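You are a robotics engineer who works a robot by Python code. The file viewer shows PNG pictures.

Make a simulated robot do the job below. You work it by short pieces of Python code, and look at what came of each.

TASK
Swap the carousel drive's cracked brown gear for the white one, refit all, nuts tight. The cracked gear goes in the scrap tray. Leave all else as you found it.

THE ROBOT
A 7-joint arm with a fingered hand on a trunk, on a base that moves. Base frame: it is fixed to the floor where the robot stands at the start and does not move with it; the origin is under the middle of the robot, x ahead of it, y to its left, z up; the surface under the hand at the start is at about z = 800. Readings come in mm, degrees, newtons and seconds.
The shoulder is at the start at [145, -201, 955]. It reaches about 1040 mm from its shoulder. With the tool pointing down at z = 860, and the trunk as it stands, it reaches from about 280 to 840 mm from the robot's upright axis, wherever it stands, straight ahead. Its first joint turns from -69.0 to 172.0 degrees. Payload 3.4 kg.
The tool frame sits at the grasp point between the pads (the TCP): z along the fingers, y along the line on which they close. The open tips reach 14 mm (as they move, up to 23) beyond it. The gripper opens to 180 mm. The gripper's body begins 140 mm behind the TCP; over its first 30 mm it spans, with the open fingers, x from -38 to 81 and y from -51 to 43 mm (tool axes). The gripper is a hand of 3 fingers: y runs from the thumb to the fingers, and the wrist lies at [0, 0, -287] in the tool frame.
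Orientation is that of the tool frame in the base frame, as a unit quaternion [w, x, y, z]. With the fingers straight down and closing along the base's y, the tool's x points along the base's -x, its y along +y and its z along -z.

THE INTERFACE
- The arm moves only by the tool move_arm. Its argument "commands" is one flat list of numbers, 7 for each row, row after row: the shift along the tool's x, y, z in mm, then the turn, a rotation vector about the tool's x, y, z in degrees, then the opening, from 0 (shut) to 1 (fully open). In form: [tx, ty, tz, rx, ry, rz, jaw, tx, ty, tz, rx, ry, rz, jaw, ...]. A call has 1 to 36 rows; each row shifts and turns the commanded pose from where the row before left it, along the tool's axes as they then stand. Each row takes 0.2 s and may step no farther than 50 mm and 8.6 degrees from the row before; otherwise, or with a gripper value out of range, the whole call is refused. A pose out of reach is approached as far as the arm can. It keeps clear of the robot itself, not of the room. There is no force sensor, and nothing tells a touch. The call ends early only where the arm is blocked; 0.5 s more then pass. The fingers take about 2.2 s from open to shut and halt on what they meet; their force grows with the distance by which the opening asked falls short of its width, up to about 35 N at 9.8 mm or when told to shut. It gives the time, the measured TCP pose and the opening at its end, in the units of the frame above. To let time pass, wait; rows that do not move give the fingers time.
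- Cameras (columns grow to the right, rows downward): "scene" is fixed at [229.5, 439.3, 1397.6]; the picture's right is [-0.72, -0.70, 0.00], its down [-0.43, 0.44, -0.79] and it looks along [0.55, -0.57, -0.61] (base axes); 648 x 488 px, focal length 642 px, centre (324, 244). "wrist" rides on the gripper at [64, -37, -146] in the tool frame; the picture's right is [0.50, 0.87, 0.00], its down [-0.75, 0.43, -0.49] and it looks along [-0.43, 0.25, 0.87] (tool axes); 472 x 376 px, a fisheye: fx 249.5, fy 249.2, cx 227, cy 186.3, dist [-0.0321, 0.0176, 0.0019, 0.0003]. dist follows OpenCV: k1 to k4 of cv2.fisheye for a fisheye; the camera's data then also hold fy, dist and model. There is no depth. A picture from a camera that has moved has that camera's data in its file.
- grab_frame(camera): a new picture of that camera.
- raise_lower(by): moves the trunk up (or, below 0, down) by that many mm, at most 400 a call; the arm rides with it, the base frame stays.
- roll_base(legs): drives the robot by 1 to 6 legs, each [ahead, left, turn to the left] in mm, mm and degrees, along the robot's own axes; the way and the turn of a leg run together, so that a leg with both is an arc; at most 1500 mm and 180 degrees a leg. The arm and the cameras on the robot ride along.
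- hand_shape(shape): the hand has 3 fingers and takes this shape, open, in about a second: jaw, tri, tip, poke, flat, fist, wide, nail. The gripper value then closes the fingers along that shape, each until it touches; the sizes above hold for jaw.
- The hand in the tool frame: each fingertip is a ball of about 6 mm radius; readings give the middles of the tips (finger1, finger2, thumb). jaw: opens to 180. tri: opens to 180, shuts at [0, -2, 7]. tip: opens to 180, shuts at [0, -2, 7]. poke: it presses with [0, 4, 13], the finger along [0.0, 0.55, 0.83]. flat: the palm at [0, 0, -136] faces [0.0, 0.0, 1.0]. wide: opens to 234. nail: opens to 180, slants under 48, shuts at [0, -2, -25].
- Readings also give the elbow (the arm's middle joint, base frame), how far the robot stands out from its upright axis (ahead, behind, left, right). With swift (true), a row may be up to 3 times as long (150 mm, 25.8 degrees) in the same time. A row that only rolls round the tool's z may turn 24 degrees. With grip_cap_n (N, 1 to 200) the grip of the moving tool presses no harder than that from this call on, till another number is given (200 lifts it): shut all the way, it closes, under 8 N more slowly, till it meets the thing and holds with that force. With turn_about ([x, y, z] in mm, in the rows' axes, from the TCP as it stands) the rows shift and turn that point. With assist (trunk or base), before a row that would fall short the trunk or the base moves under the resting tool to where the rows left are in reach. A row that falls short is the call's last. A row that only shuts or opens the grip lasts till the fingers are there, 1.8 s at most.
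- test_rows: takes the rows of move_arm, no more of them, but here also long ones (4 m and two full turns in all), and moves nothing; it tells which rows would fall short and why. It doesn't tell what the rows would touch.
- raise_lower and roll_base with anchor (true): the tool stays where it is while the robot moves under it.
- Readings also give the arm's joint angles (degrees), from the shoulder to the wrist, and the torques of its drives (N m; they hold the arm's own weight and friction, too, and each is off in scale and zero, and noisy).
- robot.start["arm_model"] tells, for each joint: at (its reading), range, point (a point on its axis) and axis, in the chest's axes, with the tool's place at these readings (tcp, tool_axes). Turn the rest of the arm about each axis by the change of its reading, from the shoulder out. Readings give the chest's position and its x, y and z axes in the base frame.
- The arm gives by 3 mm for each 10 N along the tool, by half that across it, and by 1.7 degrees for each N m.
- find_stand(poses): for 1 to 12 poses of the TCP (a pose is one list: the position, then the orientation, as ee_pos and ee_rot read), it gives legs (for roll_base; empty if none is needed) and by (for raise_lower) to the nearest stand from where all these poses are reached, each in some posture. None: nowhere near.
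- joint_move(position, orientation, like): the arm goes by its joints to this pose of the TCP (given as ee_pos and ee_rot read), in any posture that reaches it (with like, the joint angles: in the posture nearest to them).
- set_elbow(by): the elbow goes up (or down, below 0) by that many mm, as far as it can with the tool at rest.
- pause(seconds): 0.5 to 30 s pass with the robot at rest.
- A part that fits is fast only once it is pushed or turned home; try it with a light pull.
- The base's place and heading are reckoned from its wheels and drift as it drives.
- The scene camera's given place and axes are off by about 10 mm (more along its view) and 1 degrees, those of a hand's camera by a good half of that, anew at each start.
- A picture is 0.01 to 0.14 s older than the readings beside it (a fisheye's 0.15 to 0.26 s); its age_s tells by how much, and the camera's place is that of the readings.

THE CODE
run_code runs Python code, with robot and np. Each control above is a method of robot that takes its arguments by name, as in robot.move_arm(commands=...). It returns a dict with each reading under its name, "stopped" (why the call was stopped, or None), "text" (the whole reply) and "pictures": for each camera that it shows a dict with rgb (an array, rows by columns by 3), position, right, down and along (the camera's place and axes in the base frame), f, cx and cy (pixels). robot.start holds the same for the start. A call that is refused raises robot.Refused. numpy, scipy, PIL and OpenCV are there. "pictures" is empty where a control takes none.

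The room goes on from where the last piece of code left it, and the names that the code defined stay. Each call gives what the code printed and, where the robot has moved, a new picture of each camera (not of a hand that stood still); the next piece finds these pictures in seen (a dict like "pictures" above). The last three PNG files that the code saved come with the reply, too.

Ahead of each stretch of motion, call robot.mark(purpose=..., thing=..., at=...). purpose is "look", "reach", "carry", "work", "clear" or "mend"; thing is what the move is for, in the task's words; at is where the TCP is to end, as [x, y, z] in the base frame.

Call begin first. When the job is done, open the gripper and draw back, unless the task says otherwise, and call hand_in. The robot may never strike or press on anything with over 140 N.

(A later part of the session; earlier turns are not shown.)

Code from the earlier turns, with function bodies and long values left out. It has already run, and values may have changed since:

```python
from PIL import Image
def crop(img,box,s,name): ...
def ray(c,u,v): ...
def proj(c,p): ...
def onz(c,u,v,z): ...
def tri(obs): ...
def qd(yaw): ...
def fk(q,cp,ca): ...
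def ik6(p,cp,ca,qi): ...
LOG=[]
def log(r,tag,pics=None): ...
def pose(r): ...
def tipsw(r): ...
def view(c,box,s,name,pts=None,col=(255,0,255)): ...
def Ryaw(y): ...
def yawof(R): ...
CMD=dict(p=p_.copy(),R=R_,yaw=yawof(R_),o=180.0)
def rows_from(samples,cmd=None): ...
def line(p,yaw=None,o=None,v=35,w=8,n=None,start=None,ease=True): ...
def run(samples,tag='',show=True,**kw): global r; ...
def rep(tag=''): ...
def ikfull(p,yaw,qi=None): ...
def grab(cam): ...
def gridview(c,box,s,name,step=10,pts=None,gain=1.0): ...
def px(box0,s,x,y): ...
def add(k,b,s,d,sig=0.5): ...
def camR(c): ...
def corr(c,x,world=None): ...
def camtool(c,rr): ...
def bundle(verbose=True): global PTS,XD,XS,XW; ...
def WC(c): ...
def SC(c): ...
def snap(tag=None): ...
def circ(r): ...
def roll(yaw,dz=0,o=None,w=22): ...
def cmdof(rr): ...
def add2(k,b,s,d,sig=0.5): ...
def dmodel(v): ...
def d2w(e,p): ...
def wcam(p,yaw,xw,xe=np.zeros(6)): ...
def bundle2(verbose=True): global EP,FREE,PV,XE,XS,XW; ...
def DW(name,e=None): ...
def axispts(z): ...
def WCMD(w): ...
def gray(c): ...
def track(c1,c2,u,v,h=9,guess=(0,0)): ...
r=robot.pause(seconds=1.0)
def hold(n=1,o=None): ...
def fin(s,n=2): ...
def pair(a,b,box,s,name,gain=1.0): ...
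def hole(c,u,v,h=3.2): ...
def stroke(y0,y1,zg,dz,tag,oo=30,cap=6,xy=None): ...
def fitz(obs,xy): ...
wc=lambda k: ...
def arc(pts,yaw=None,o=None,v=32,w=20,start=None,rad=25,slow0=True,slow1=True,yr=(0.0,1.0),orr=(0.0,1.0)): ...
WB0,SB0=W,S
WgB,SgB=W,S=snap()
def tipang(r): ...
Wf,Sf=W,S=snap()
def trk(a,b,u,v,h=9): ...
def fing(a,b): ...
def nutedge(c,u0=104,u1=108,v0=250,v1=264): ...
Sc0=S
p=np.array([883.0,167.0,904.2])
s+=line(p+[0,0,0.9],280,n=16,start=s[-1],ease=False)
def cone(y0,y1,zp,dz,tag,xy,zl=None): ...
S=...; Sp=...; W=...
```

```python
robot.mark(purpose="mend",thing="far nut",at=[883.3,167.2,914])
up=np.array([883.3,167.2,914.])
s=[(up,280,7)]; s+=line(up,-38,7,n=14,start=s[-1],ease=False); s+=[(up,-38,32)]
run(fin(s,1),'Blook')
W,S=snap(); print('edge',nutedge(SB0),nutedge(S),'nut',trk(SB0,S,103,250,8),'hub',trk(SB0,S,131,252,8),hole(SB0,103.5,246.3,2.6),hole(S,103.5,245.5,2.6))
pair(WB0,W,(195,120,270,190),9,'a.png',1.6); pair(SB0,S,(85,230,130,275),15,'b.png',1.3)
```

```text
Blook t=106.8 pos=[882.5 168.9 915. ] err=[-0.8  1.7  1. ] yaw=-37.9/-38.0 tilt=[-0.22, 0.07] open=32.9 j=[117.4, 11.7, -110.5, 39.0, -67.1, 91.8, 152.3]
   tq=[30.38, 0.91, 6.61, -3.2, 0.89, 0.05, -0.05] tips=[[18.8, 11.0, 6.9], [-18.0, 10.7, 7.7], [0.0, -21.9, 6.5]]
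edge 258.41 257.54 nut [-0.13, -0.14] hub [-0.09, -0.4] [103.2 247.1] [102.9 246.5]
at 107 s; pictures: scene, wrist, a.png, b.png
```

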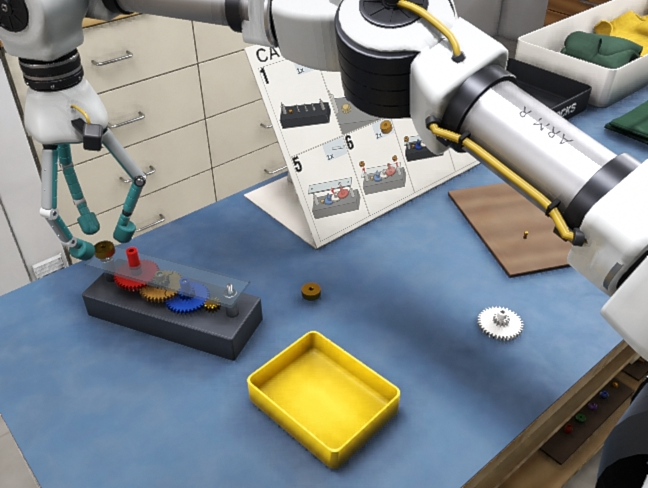

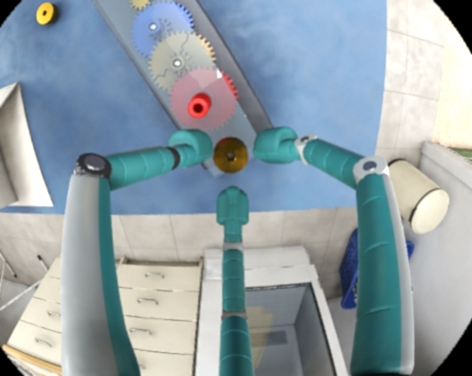

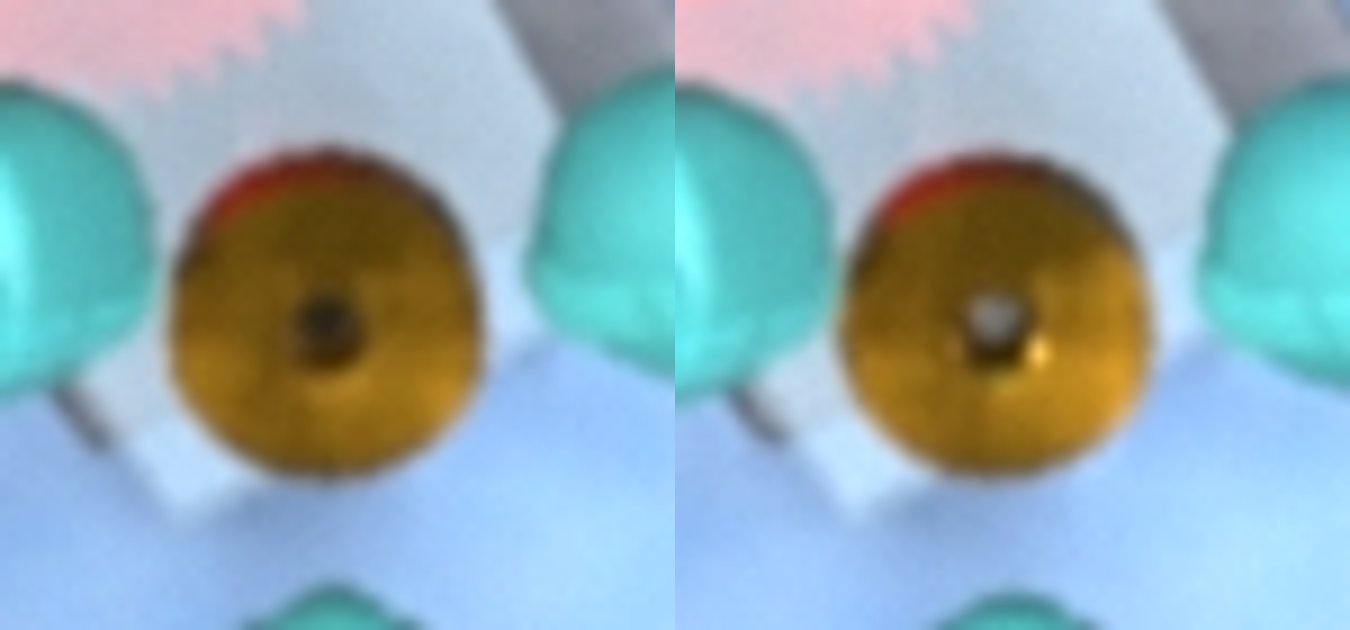

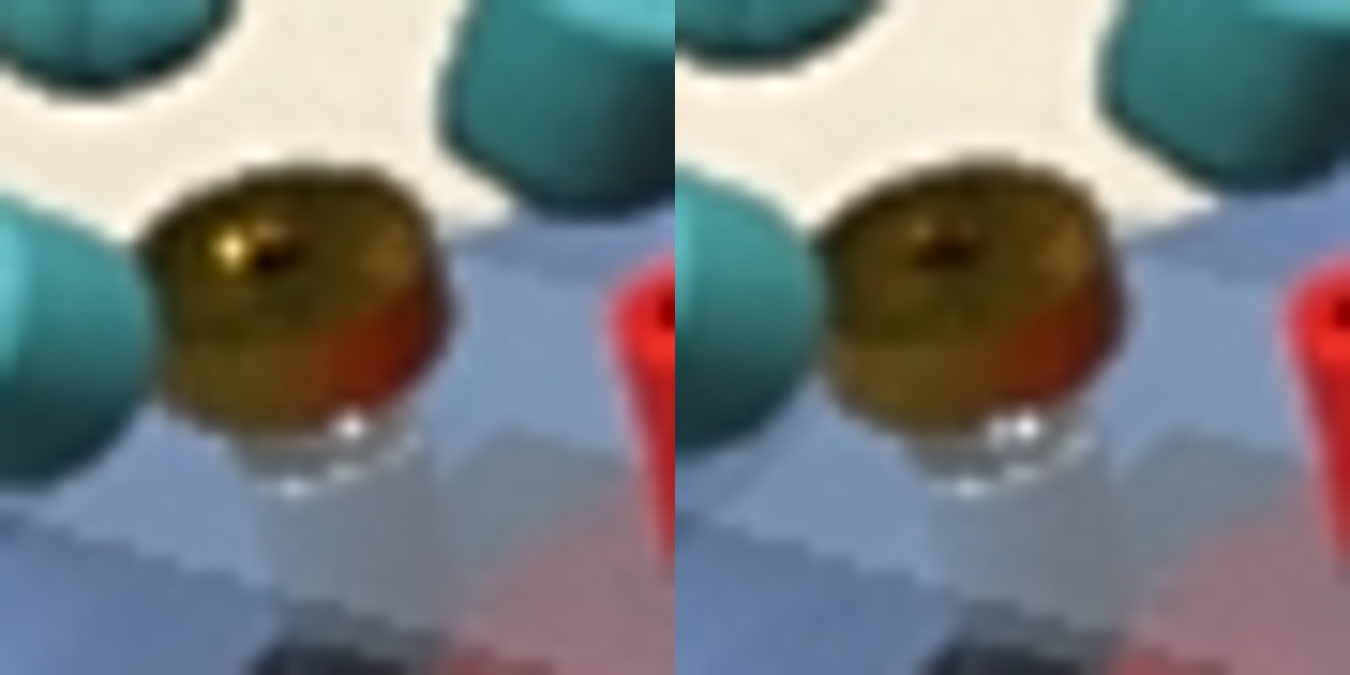

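```python
robot.mark(purpose="work",thing="far nut (unscrew)",at=[883,166.5,903])
xy=[883.2,166.4]
s=[(CMD['p'].copy(),-38,7)]; s+=line([*xy,911],-46,7,n=1,start=s[-1]); s+=line([*xy,902],n=3,start=s[-1],ease=False)
s+=line([*xy,902.7],280,7,n=16,start=s[-1],ease=False)
run(fin(s,1),'B4')
W,S=snap(); print('   edge',nutedge(S),'drive',trk(SB0,S,233,345),trk(SB0,S,135,258,6),'fingers',fing(Wf,W))
pair(Wf,W,(170,90,300,240),5,'a.png'); pair(Sp,S,(65,200,160,290),7,'b.png',1.3)
```

```text
B4 t=112.5 pos=[882.2 168.4 907.8] err=[-1.   2.   5.1] yaw=-79.9/280.0 tilt=[0.16, 0.01] open=8.7 j=[112.7, 12.7, -97.9, 39.1, -79.1, 95.1, -164.2]
   tq=[24.61, -1.23, 4.75, -1.23, 0.68, -0.03, -0.06] tips=[[10.2, 3.7, 7.2], [-8.8, 4.3, 7.3], [-0.1, -10.8, 7.2]]
   edge 257.39 drive [-0.02, 0.06] [-0.1, -0.02] fingers [[-2.68, -0.02], [-2.02, -0.71], [-1.22, -0.86]]
at 112 s; pictures: scene, wrist, a.png, b.png
```

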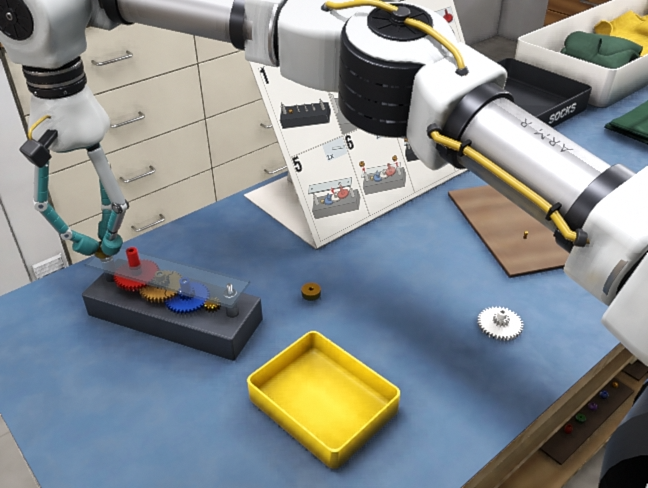

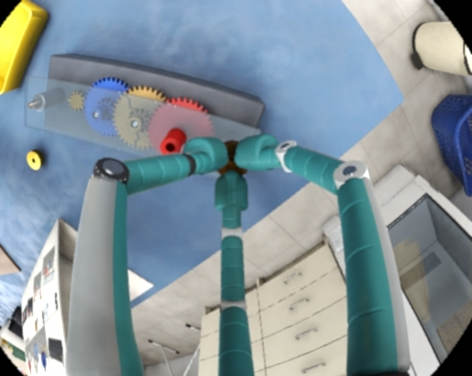

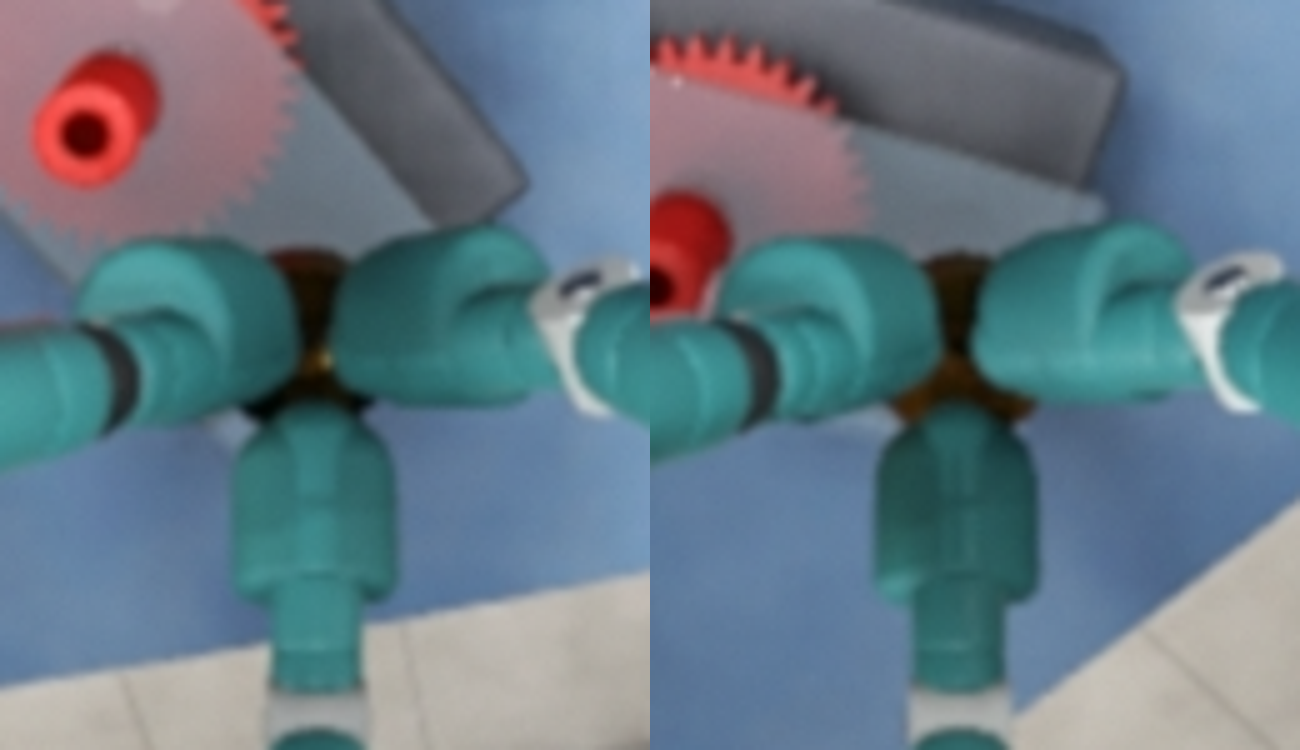

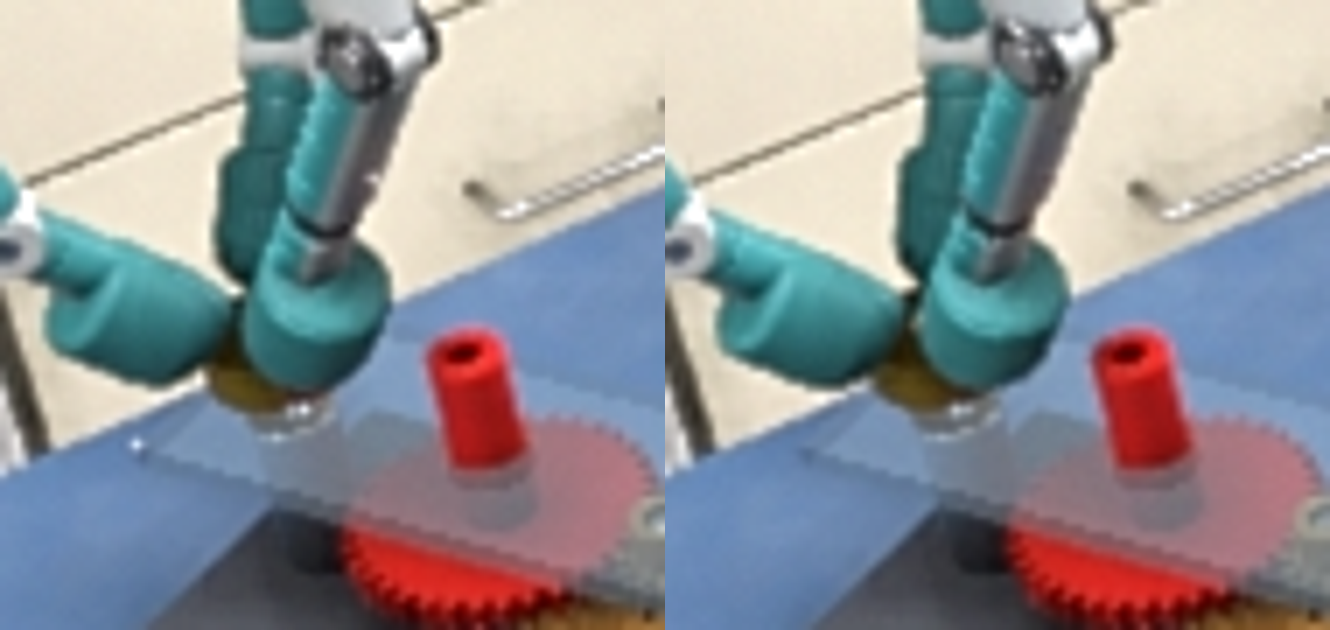

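```python
def edgeB(c,us=(99,100,101,102)):
    out=[]
    for u in us:
        col=np.asarray(c['rgb'],float)[252:264,u]; b=col[:,2]-col[:,0]*0.5
        lo=b[0:3].min(); hi=np.median(b[8:11]); f=np.clip((b-lo)/(hi-lo),0,1)
        out.append(252-0.5+np.sum(1-f[:10]))
    return np.round(out,2)
for L in LOG:
    if 'S' in L and L['tag'][0:1] in 'Bag' and L['r']['t']>70: print(L['tag'],edgeB(L['S']).tolist(),round(edgeB(L['S']).mean(),2))
ims=[L['S'] for L in LOG if 'S' in L and L['tag'] in('aboveB','B1','B3','Blook','B4')]
Image.fromarray(np.hstack([np.array(Image.fromarray(np.clip(c['rgb']*1.3,0,255).astype(np.uint8)).crop((90,238,118,268)).resize((280,300),Image.BICUBIC)) for c in ims])).save('a.png')
```

```text
aboveB [257.86, 258.36, 258.65, 258.68] 258.39
gripB [253.02, 253.54, 254.31, 255.43] 254.08
B0 [257.62, 258.01, 257.76, 256.51] 257.48
Bcone0 [258.03, 258.61, 258.76, 258.64] 258.51
Bcone1 [258.16, 258.58, 258.78, 258.68] 258.55
B1 [258.09, 258.53, 258.58, 258.32] 258.38
B2 [257.98, 258.32, 258.37, 257.92] 258.15
B3 [258.05, 258.44, 258.53, 258.2] 258.3
Blook [257.9, 258.46, 258.67, 258.65] 258.42
B4 [257.83, 258.33, 258.38, 258.28] 258.2
at 112 s; pictures: a.png
```

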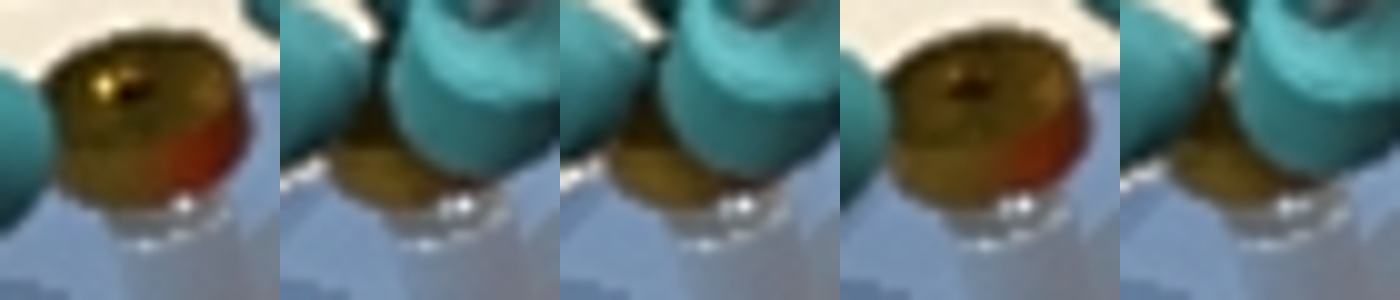

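```python
robot.mark(purpose="reach",thing="far nut",at=[883.3,166.8,894.3])
XB=[883.3,166.8]
up=np.array([*XB,913.])
s=[(up,280,7)]; s+=line(up,200,7,n=4,start=s[-1],ease=False); s+=[(up,200,31)]
s+=line([*XB,894.0],200,30,n=4,start=s[-1]); s+=[s[-1],(s[-1][0],200,0)]
run(s,'gripB2',grip_cap_n=8); print(circ(r))
WgB2,SgB2=W,S=snap()
gridview(WCMD(W),(150,100,330,260),5,'a.png',pts=axispts(891))
gridview(SC(S),(60,200,170,300),9,'b.png',pts=np.array([DW('nutB'),DW('red')]),gain=1.3)
```

```text
gripB2 t=116.4 pos=[881.6 169.4 895.2] err=[-1.7  2.6  1.2] yaw=-159.7/200.0 tilt=[-0.11, -0.02] open=20.6 j=[112.1, 13.0, -98.9, 40.1, -78.6, 94.0, -83.7]
   tq=[31.32, 0.95, 7.22, -1.85, 0.86, -0.19, 0.02] tips=[[14.4, 8.7, 6.2], [-15.5, 7.1, 7.0], [0.5, -14.5, 6.9]]
(array([-0.2,  1.7, 16.2]), array([ 0.4, -1.7,  0. ]))
at 116 s; pictures: scene, wrist, a.png, b.png
```

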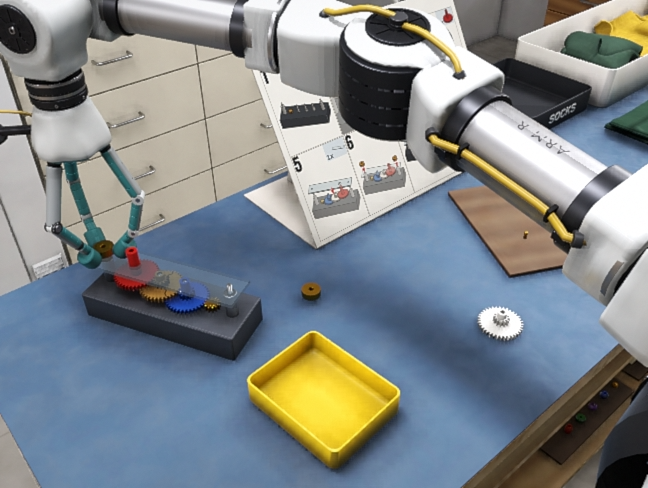

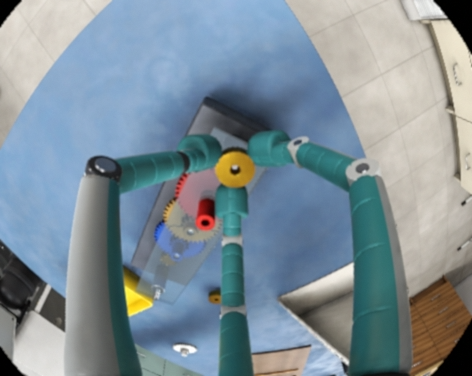

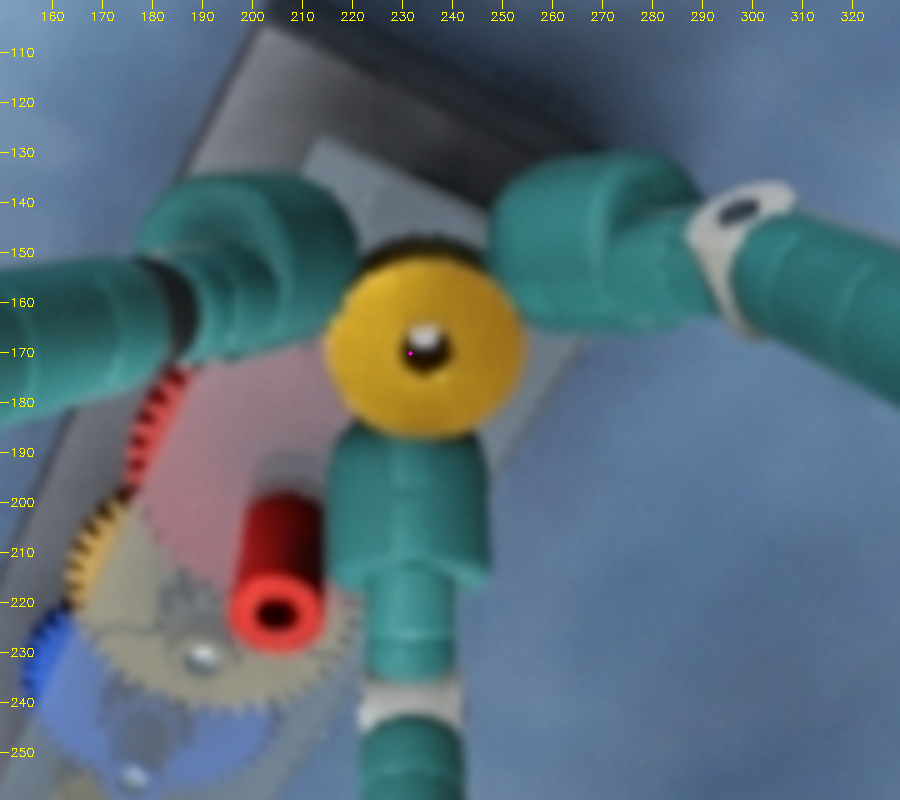

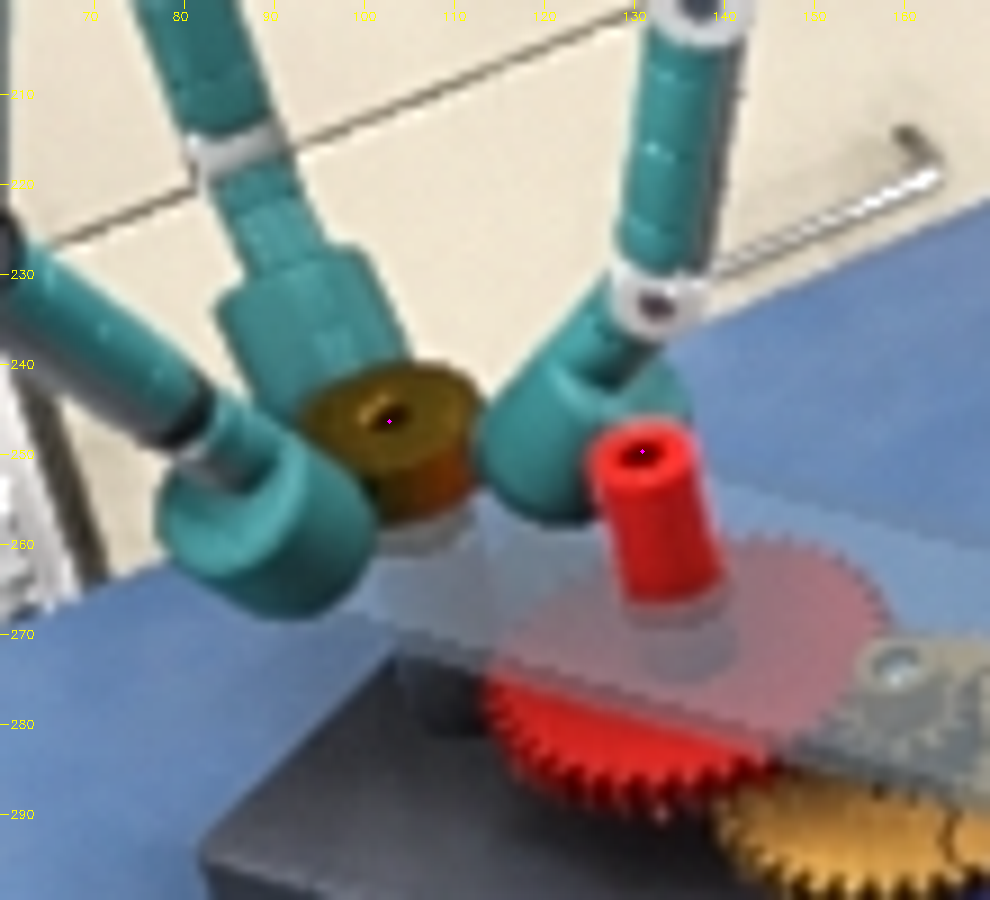

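```python
def topB(c,us=(107,108,109,110,111)):
    out=[]
    for u in us:
        col=np.asarray(c['rgb'],float)[234:246,u,2]
        hi=np.median(col[:3]); lo=col[-3:].mean(); f=np.clip((col-lo)/(hi-lo),0,1)
        out.append(234-0.5+np.sum(f))
    return np.round(out,2)
LL=[L for L in LOG if 'S' in L and L['tag'] in('setA','aboveB','gripB','Blook','gripB2')]
for L in LL: print(L['tag'],topB(L['S']).tolist(),round(topB(L['S']).mean(),2),hole(L['S'],103.3,246,2.6).round(2).tolist())
Image.fromarray(np.hstack([np.array(Image.fromarray(np.clip(L['S']['rgb']*1.3,0,255).astype(np.uint8)).crop((90,235,118,268)).resize((280,330),Image.BICUBIC)) for L in LL])).save('a.png')
```

```text
setA [240.63, 240.75, 240.77, 241.13, 241.64] 240.98 [103.19, 246.64]
aboveB [240.73, 240.77, 240.76, 241.15, 241.75] 241.03 [103.23, 247.14]
gripB [240.78, 240.81, 240.77, 241.13, 241.76] 241.05 [103.29, 246.48]
Blook [240.38, 240.73, 240.81, 241.15, 241.65] 240.94 [102.89, 246.55]
gripB2 [239.94, 240.04, 240.18, 240.7, 241.12] 240.4 [103.15, 246.09]
at 116 s; pictures: a.png
```

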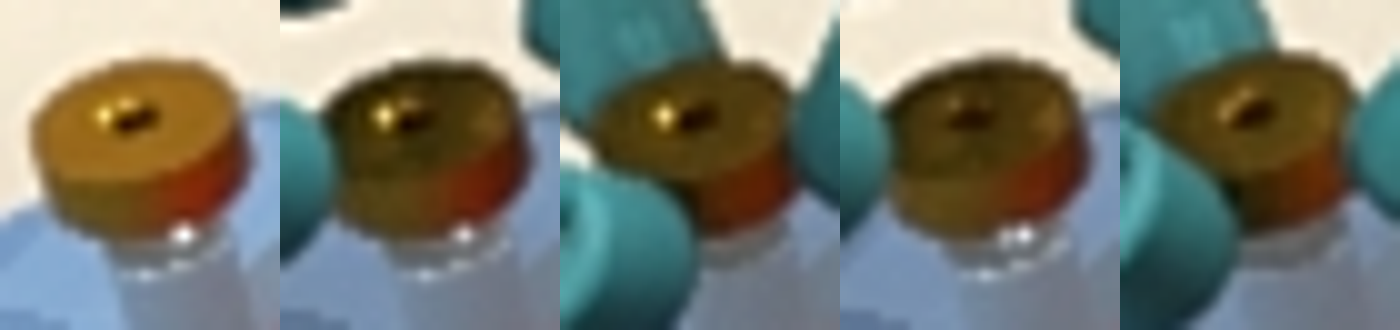

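```python
robot.mark(purpose="work",thing="far nut (unscrew)",at=[883.1,165.8,905])
xy=[883.1,165.8]
s=line([*xy,894.0],259,0,n=4,ease=False); p=s[-1][0]
s+=[s[-1],(p,259,27)]+line([*xy,914],259,27,n=3,start=(p,259,27))
run(s,'B5',grip_cap_n=8)
up=np.array([*xy,914.])
s=line(up,-46,7,n=13,ease=False); s+=line([*xy,902.8],n=3,start=s[-1],ease=False); s+=line([*xy,903.6],280,7,n=16,start=s[-1],ease=False)
run(fin(s,1),'B6',grip_cap_n=6)
W,S=snap(); print('   drive',trk(SB0,S,233,345),trk(SB0,S,135,258,6),'fingers',fing(Wf,W)); Sp=S
cone(-46,280,903.7,0.8,'B7',xy,zl=914.5)
W,S=snap(); print('   drive',trk(SB0,S,233,345),trk(SB0,S,135,258,6),'fingers',fing(Wf,W))
pair(Wf,W,(170,90,300,240),5,'a.png'); pair(Sp,S,(65,200,160,290),7,'b.png',1.3)
```

```text
B5 t=119.2 pos=[881.9 165.9 914.5] err=[-1.2  0.1  0.5] yaw=-101.2/259.0 tilt=[-0.16, 0.02] open=26.5 j=[114.3, 12.7, -99.5, 39.0, -77.2, 95.5, -143.3]
   tq=[31.08, -0.32, 6.76, -2.25, 0.96, 0.11, -0.03] tips=[[16.8, 10.3, 7.0], [-17.3, 10.2, 6.8], [-0.2, -19.1, 7.1]]
B6 t=126.2 pos=[881.6 166.6 908.7] err=[-1.5  0.8  5.1] yaw=-80.3/280.0 tilt=[-0.1, 0.24] open=7.6 j=[112.3, 12.5, -97.3, 38.5, -79.6, 95.4, -164.3]
   tq=[24.85, 0.52, 4.66, -1.68, 0.11, -0.22, -0.04] tips=[[9.5, 5.2, 7.2], [-7.9, 5.6, 7.0], [-0.1, -10.3, 6.8]]
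   drive [-0.04, 0.01] [-0.09, -0.07] fingers [[-0.74, -1.07], [-0.16, -0.39], [1.24, 0.57]]
B7 t=133.4 pos=[881.8 167.3 909.6] err=[-1.3  1.5  5.1] yaw=-80.4/280.0 tilt=[0.01, -0.16] open=7.3 j=[112.7, 12.9, -96.9, 39.3, -80.1, 95.8, -163.7]
   tq=[25.73, -0.86, 5.36, -1.5, 0.68, -0.14, -0.06] tips=[[8.0, 3.9, 8.0], [-8.7, 4.7, 7.3], [-0.1, -10.3, 6.8]]
   drive [-0.04, 0.03] [-0.07, 0.07] fingers [[-1.38, -0.97], [-0.72, -0.57], [0.01, -1.17]]
at 133 s; pictures: scene, wrist, a.png, b.png
```

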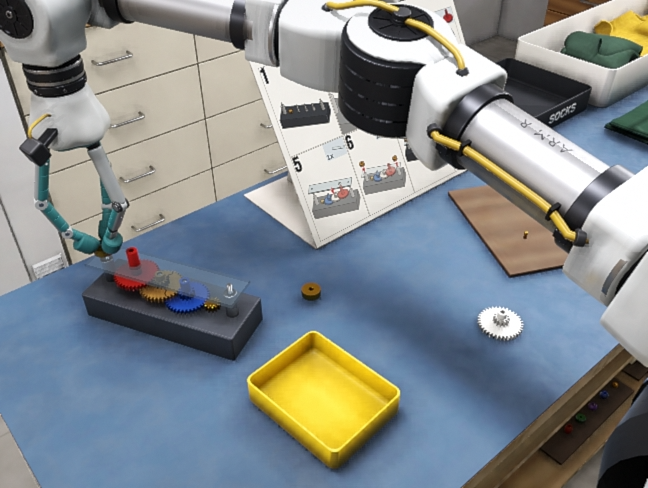

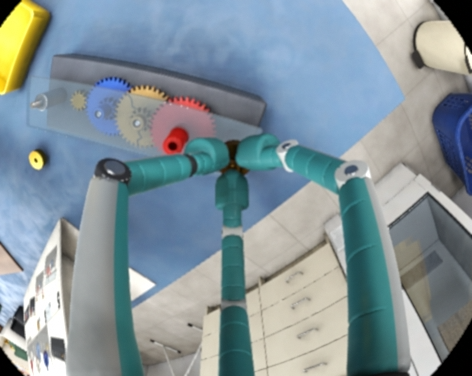

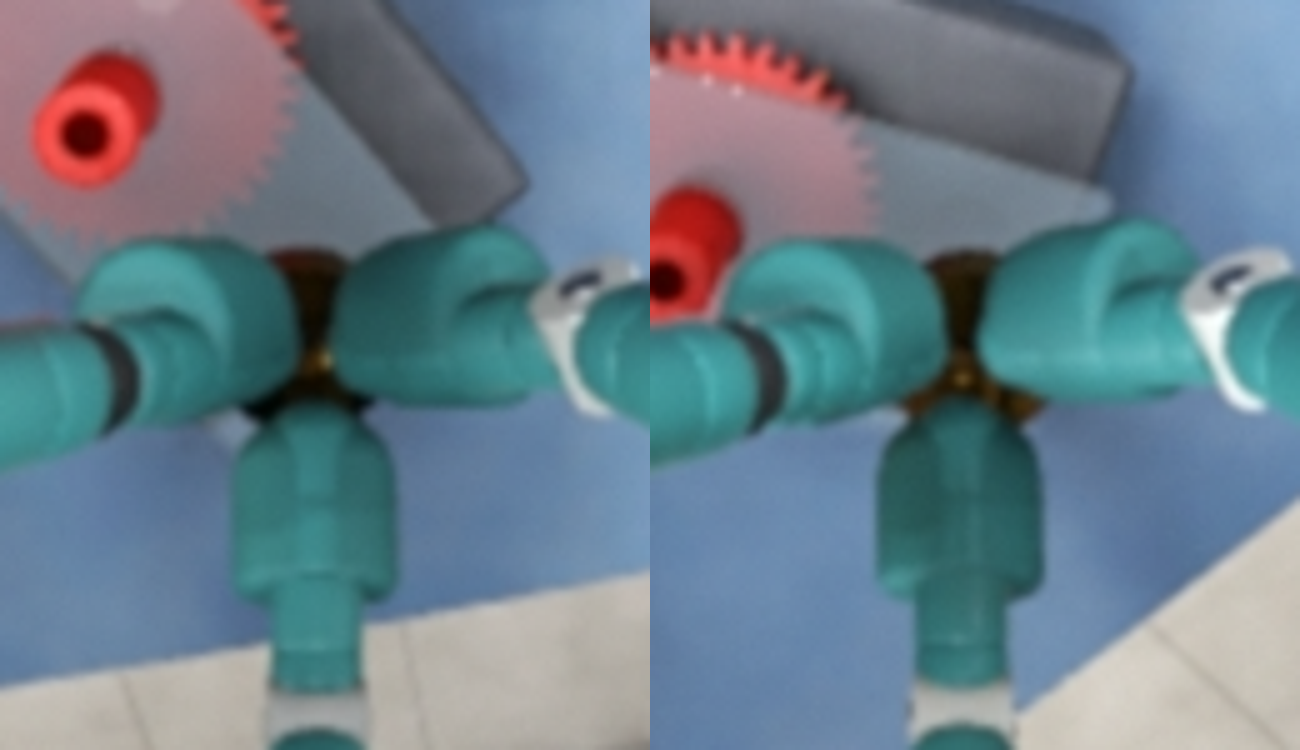

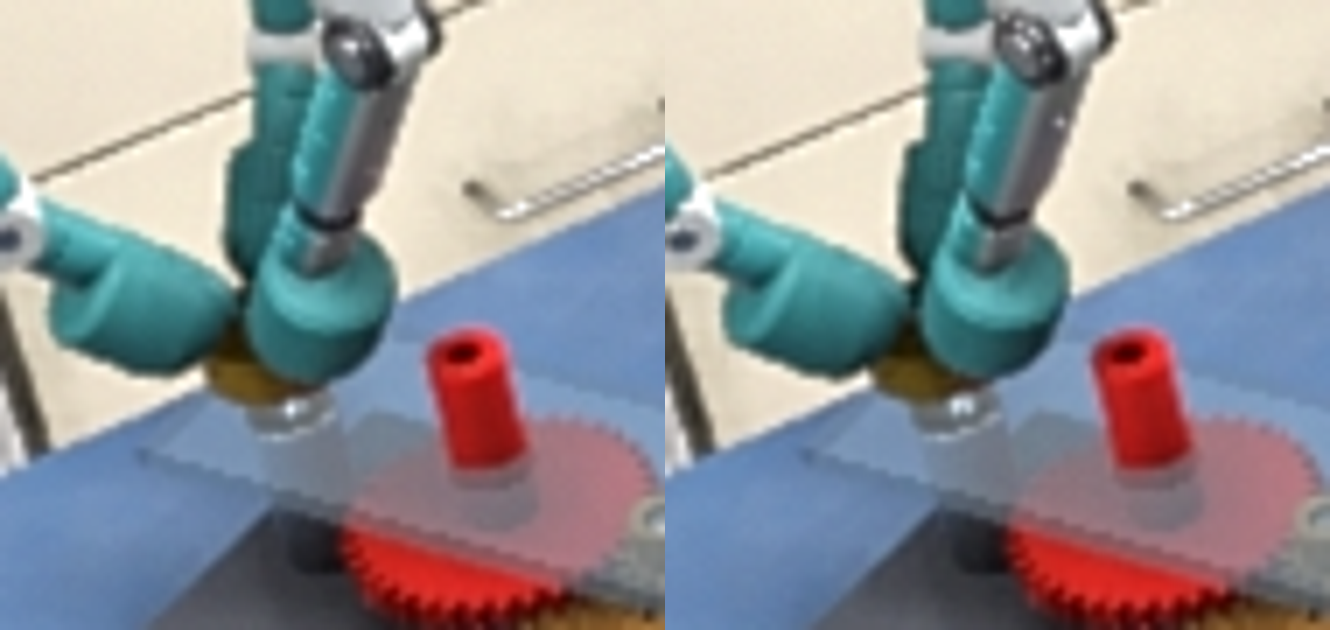

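```python
robot.mark(purpose="work",thing="far nut (unscrew)",at=[883.1,165.8,898])
cone(-46,200,904.6,0.6,'B8',xy,zl=915)
up=np.array([*xy,915.])
s=[(up,200,7),(up,200,30)]; s+=line([*xy,896.6],200,29,n=4,start=s[-1]); s+=[s[-1],(s[-1][0],200,0)]
run(s,'gripB3',grip_cap_n=6); print(circ(r))
WgB3,SgB3=W,S=snap()
def topB(c,us=(107,108,109,110),v0=230):
    out=[]
    for u in us:
        col=np.asarray(c['rgb'],float)[v0:v0+13,u,2]
        hi=np.median(col[:3]); lo=col[-2:].mean(); f=np.clip((col-lo)/(hi-lo),0,1)
        out.append(v0-0.5+np.sum(f))
    return np.round(out,2)
print(topB(S),hole(S,103,244,2.6))
gridview(WCMD(W),(150,100,330,260),5,'a.png',pts=axispts(894.7))
gridview(SC(S),(60,200,170,300),9,'b.png',pts=np.array([DW('nutB'),DW('red')]),gain=1.3)
```

```text
B8 t=140.1 pos=[882.7 166.4 910. ] err=[-0.4  0.6  4.8] yaw=-160.3/200.0 tilt=[0.23, 0.04] open=9.1 j=[113.3, 12.9, -99.6, 39.4, -77.4, 94.4, -83.9]
   tq=[26.86, 0.26, 5.52, -1.44, 0.55, -0.04, -0.02] tips=[[9.4, 5.5, 7.0], [-9.1, 4.6, 6.8], [-0.1, -10.3, 6.8]]
gripB3 t=143.3 pos=[883.4 168.4 897.8] err=[0.3 2.6 1.2] yaw=-160.1/200.0 tilt=[0.11, 0.02] open=20.5 j=[112.4, 13.3, -99.6, 40.5, -77.8, 93.6, -83.6]
   tq=[30.97, 1.9, 6.68, -2.46, 0.49, 0.14, -0.02] tips=[[15.0, 9.6, 6.7], [-13.7, 8.3, 7.0], [0.2, -16.5, 7.0]]
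(array([ 1. ,  0.3, 16.8]), array([1.1, 0.1, 0. ]))
[238.8 238.8 239.  239.4] [102.5 244.6]
at 143 s; pictures: scene, wrist, a.png, b.png
```

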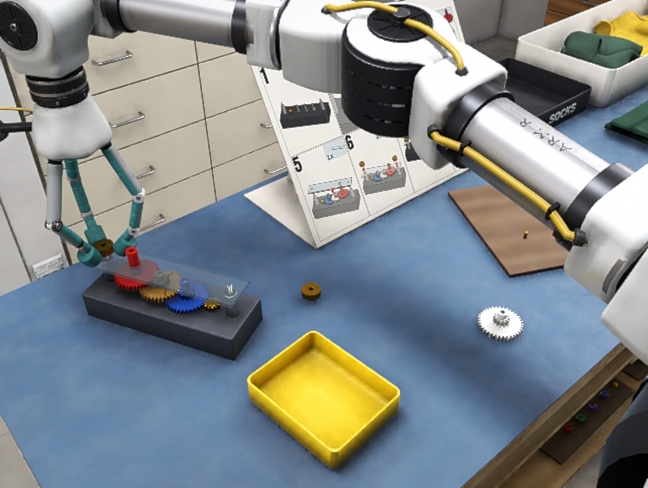

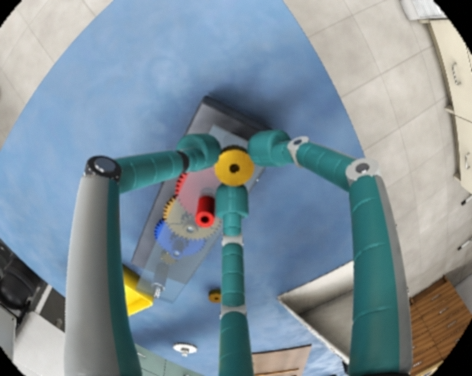

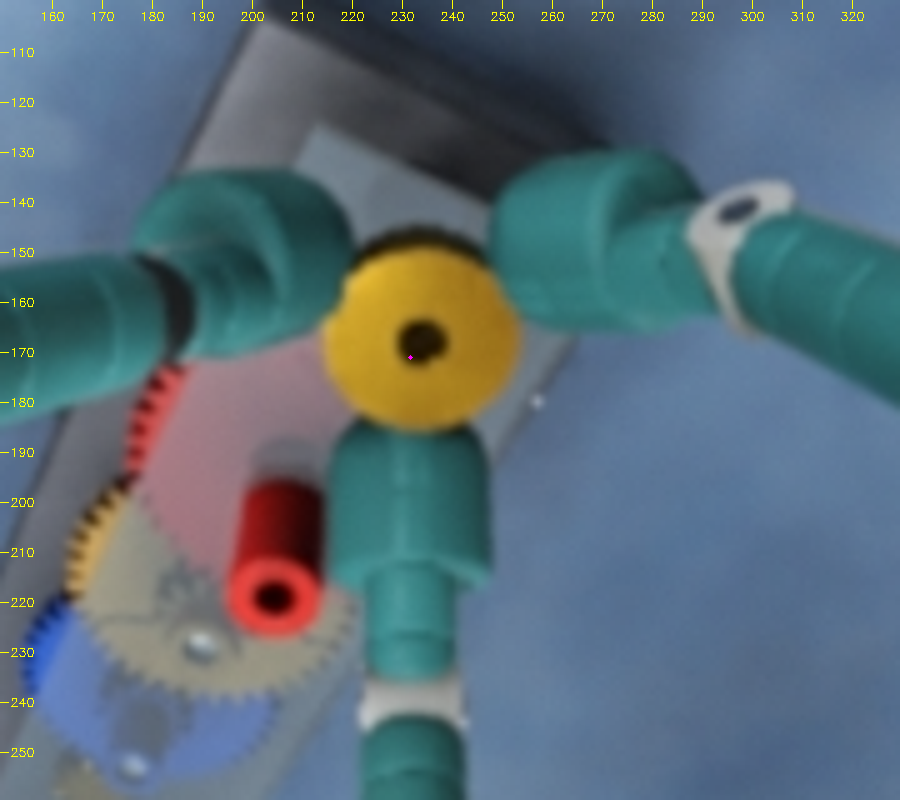

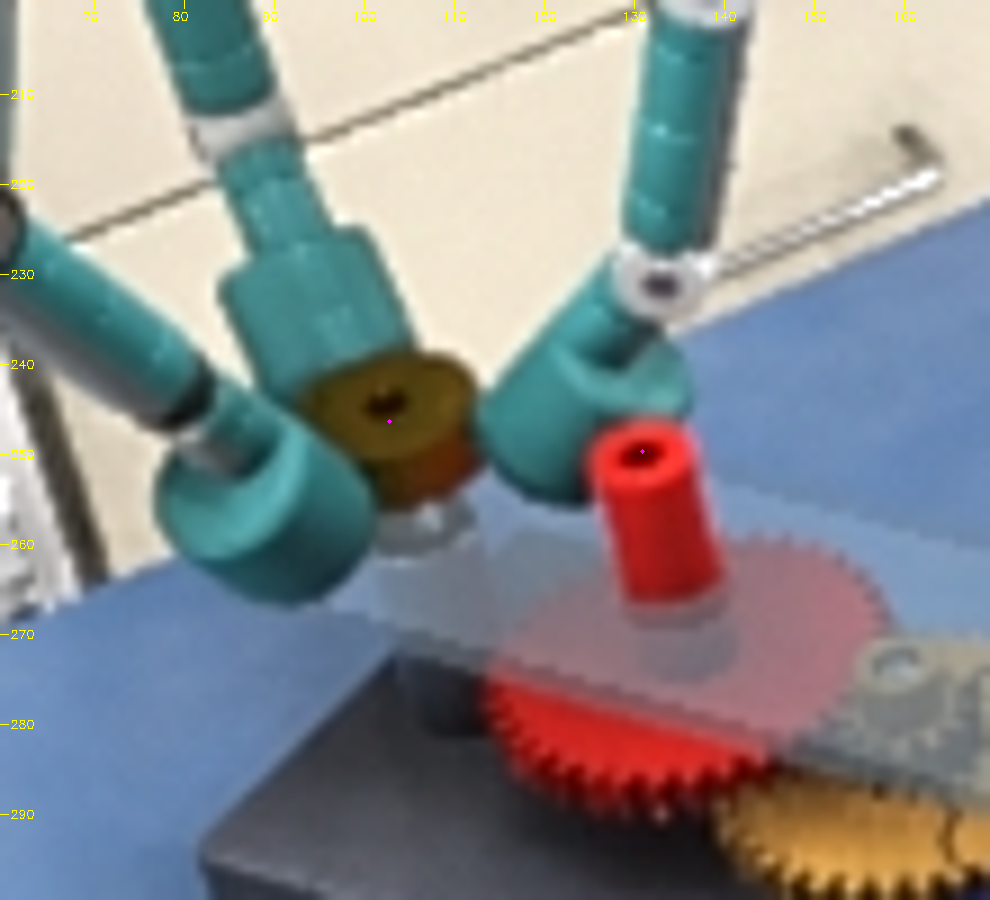

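```python
def short(zg,dz,tag,xy,y0=200,y1=260,first=False,cap=6,oo=27):
    s=[]
    if not first:
        p=CMD['p'].copy(); s=[(p,CMD['yaw'],oo)]
        s+=line([*xy,zg],y0,oo,n=3,start=s[-1],ease=False); s+=[(s[-1][0],y0,0)]
    st=s[-1] if s else (CMD['p'],CMD['yaw'],CMD['o'])
    s+=line([*xy,zg+dz],y1,0,n=3,start=st,ease=False)
    run(fin(s,1),tag,show=False,grip_cap_n=cap)
    W,S=snap(); p,_=pose(r)
    print(tag,'t',r['t'],'err',p-CMD['p'],'tq',r['joint torques'][:3],'circ',circ(r)[0],'drive',trk(SB0,S,233,345),trk(SB0,S,140,275,6))
    return W,S
robot.mark(purpose="work",thing="far nut (unscrew)",at=[883.5,165.6,899])
xy=[883.5,165.6]; FRS=[]
FRS.append(short(896.6,0.2,'Bs1',xy,first=True))
for i in range(3): FRS.append(short(895.8+0.17*i,2.4,'Bs%d'%(i+2),xy))
def strip(cs,box,s,name,gain=1.3):
    Image.fromarray(np.hstack([np.array(Image.fromarray(np.clip(c['rgb']*gain,0,255).astype(np.uint8)).crop(box).resize((int((box[2]-box[0])*s),int((box[3]-box[1])*s)),Image.BICUBIC)) for c in cs])).save(name)
strip([f[1] for f in FRS],(85,228,125,273),9,'a.png'); strip([f[0] for f in FRS],(195,135,285,240),4,'b.png',1.0)
```

```text
Bs1 t 145.0 err [-1.2  2.8  1.4] tq [32.29, -0.21, 8.06] circ [-0.   0.2 16.7] drive [0.02, -0.07] [-0.01, 0.01]
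Bs2 t 148.5 err [-0.7  2.5  0.1] tq [33.63, -0.42, 8.37] circ [ 0.2 -1.2 16.6] drive [0.07, -0.09] [0.07, 0.04]
Bs3 t 152.2 err [0.3 2.3 1.7] tq [33.13, 1.04, 7.95] circ [ 1.3 -1.1 16.8] drive [0.03, -0.09] [0.1, 0.02]
Bs4 t 155.4 err [0.3 2.3 1.3] tq [34.45, 0.67, 8.48] circ [ 0.5 -0.3 15.8] drive [0.05, -0.08] [0.03, 0.02]
at 155 s; pictures: scene, wrist, a.png, b.png
```

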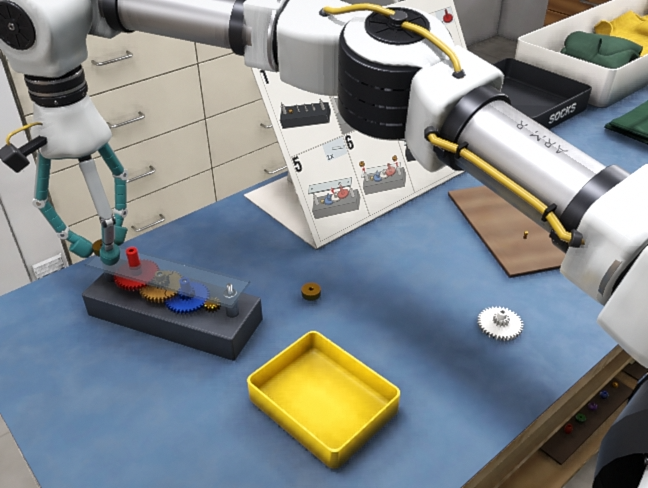

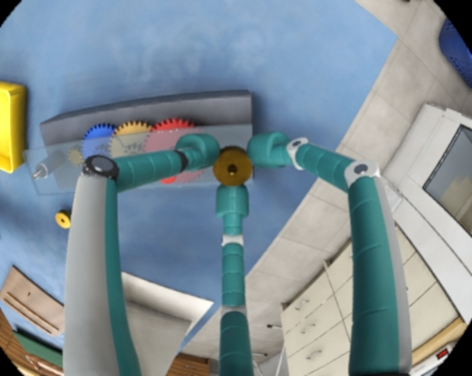

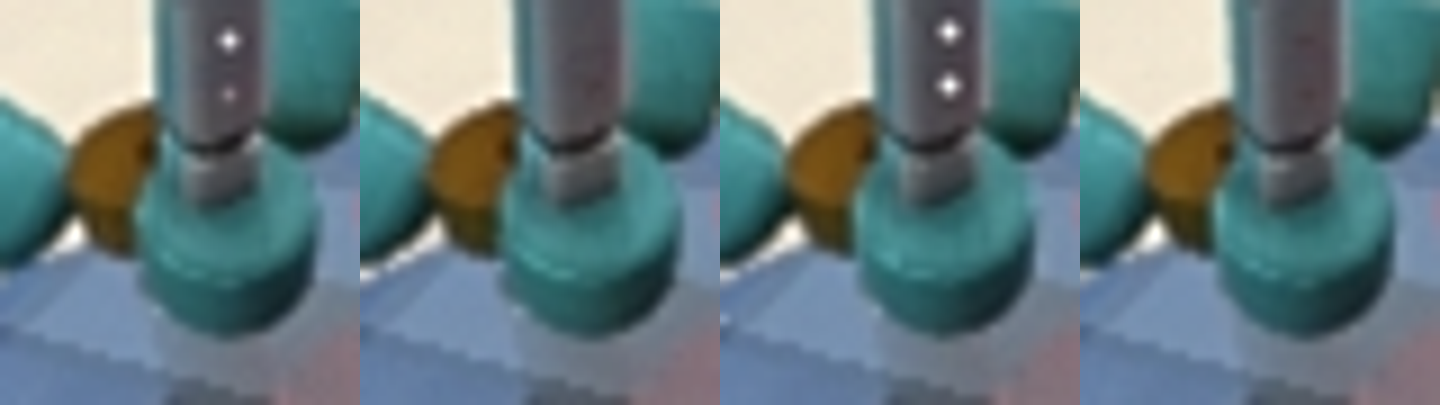

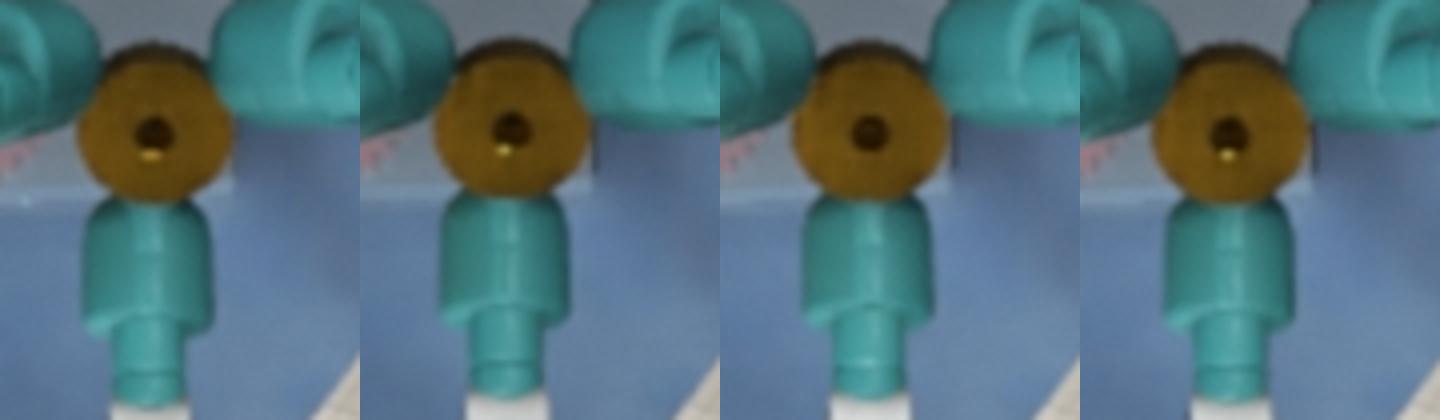

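```python
def topL(c): return round(float(topB(c,us=(97,98,99,100),v0=231).mean()),2)
tl=[topL(f[1]) for f in FRS]; print(tl)
for i in range(5):
    FRS.append(short(895.4+0.17*i,2.8,'Bs%d'%(i+5),[883.3,165.3])); tl.append(topL(FRS[-1][1])); print('   top',tl[-1])
    if tl[-2]-tl[-1]>0.42: break
strip([f[1] for f in FRS[-4:]],(85,228,125,273),9,'a.png'); strip([f[0] for f in FRS[-4:]],(195,135,285,240),4,'b.png',1.0)
```

```text
[239.79, 239.56, 239.45, 239.34]
Bs5 t 159.1 err [1.3 1.1 3. ] tq [30.01, -0.54, 7.25] circ [ 1.1 -0.1 16. ] drive [0.02, -0.06] [-0.03, 0.06]
   top 237.17
at 159 s; pictures: scene, wrist, a.png, b.png
```

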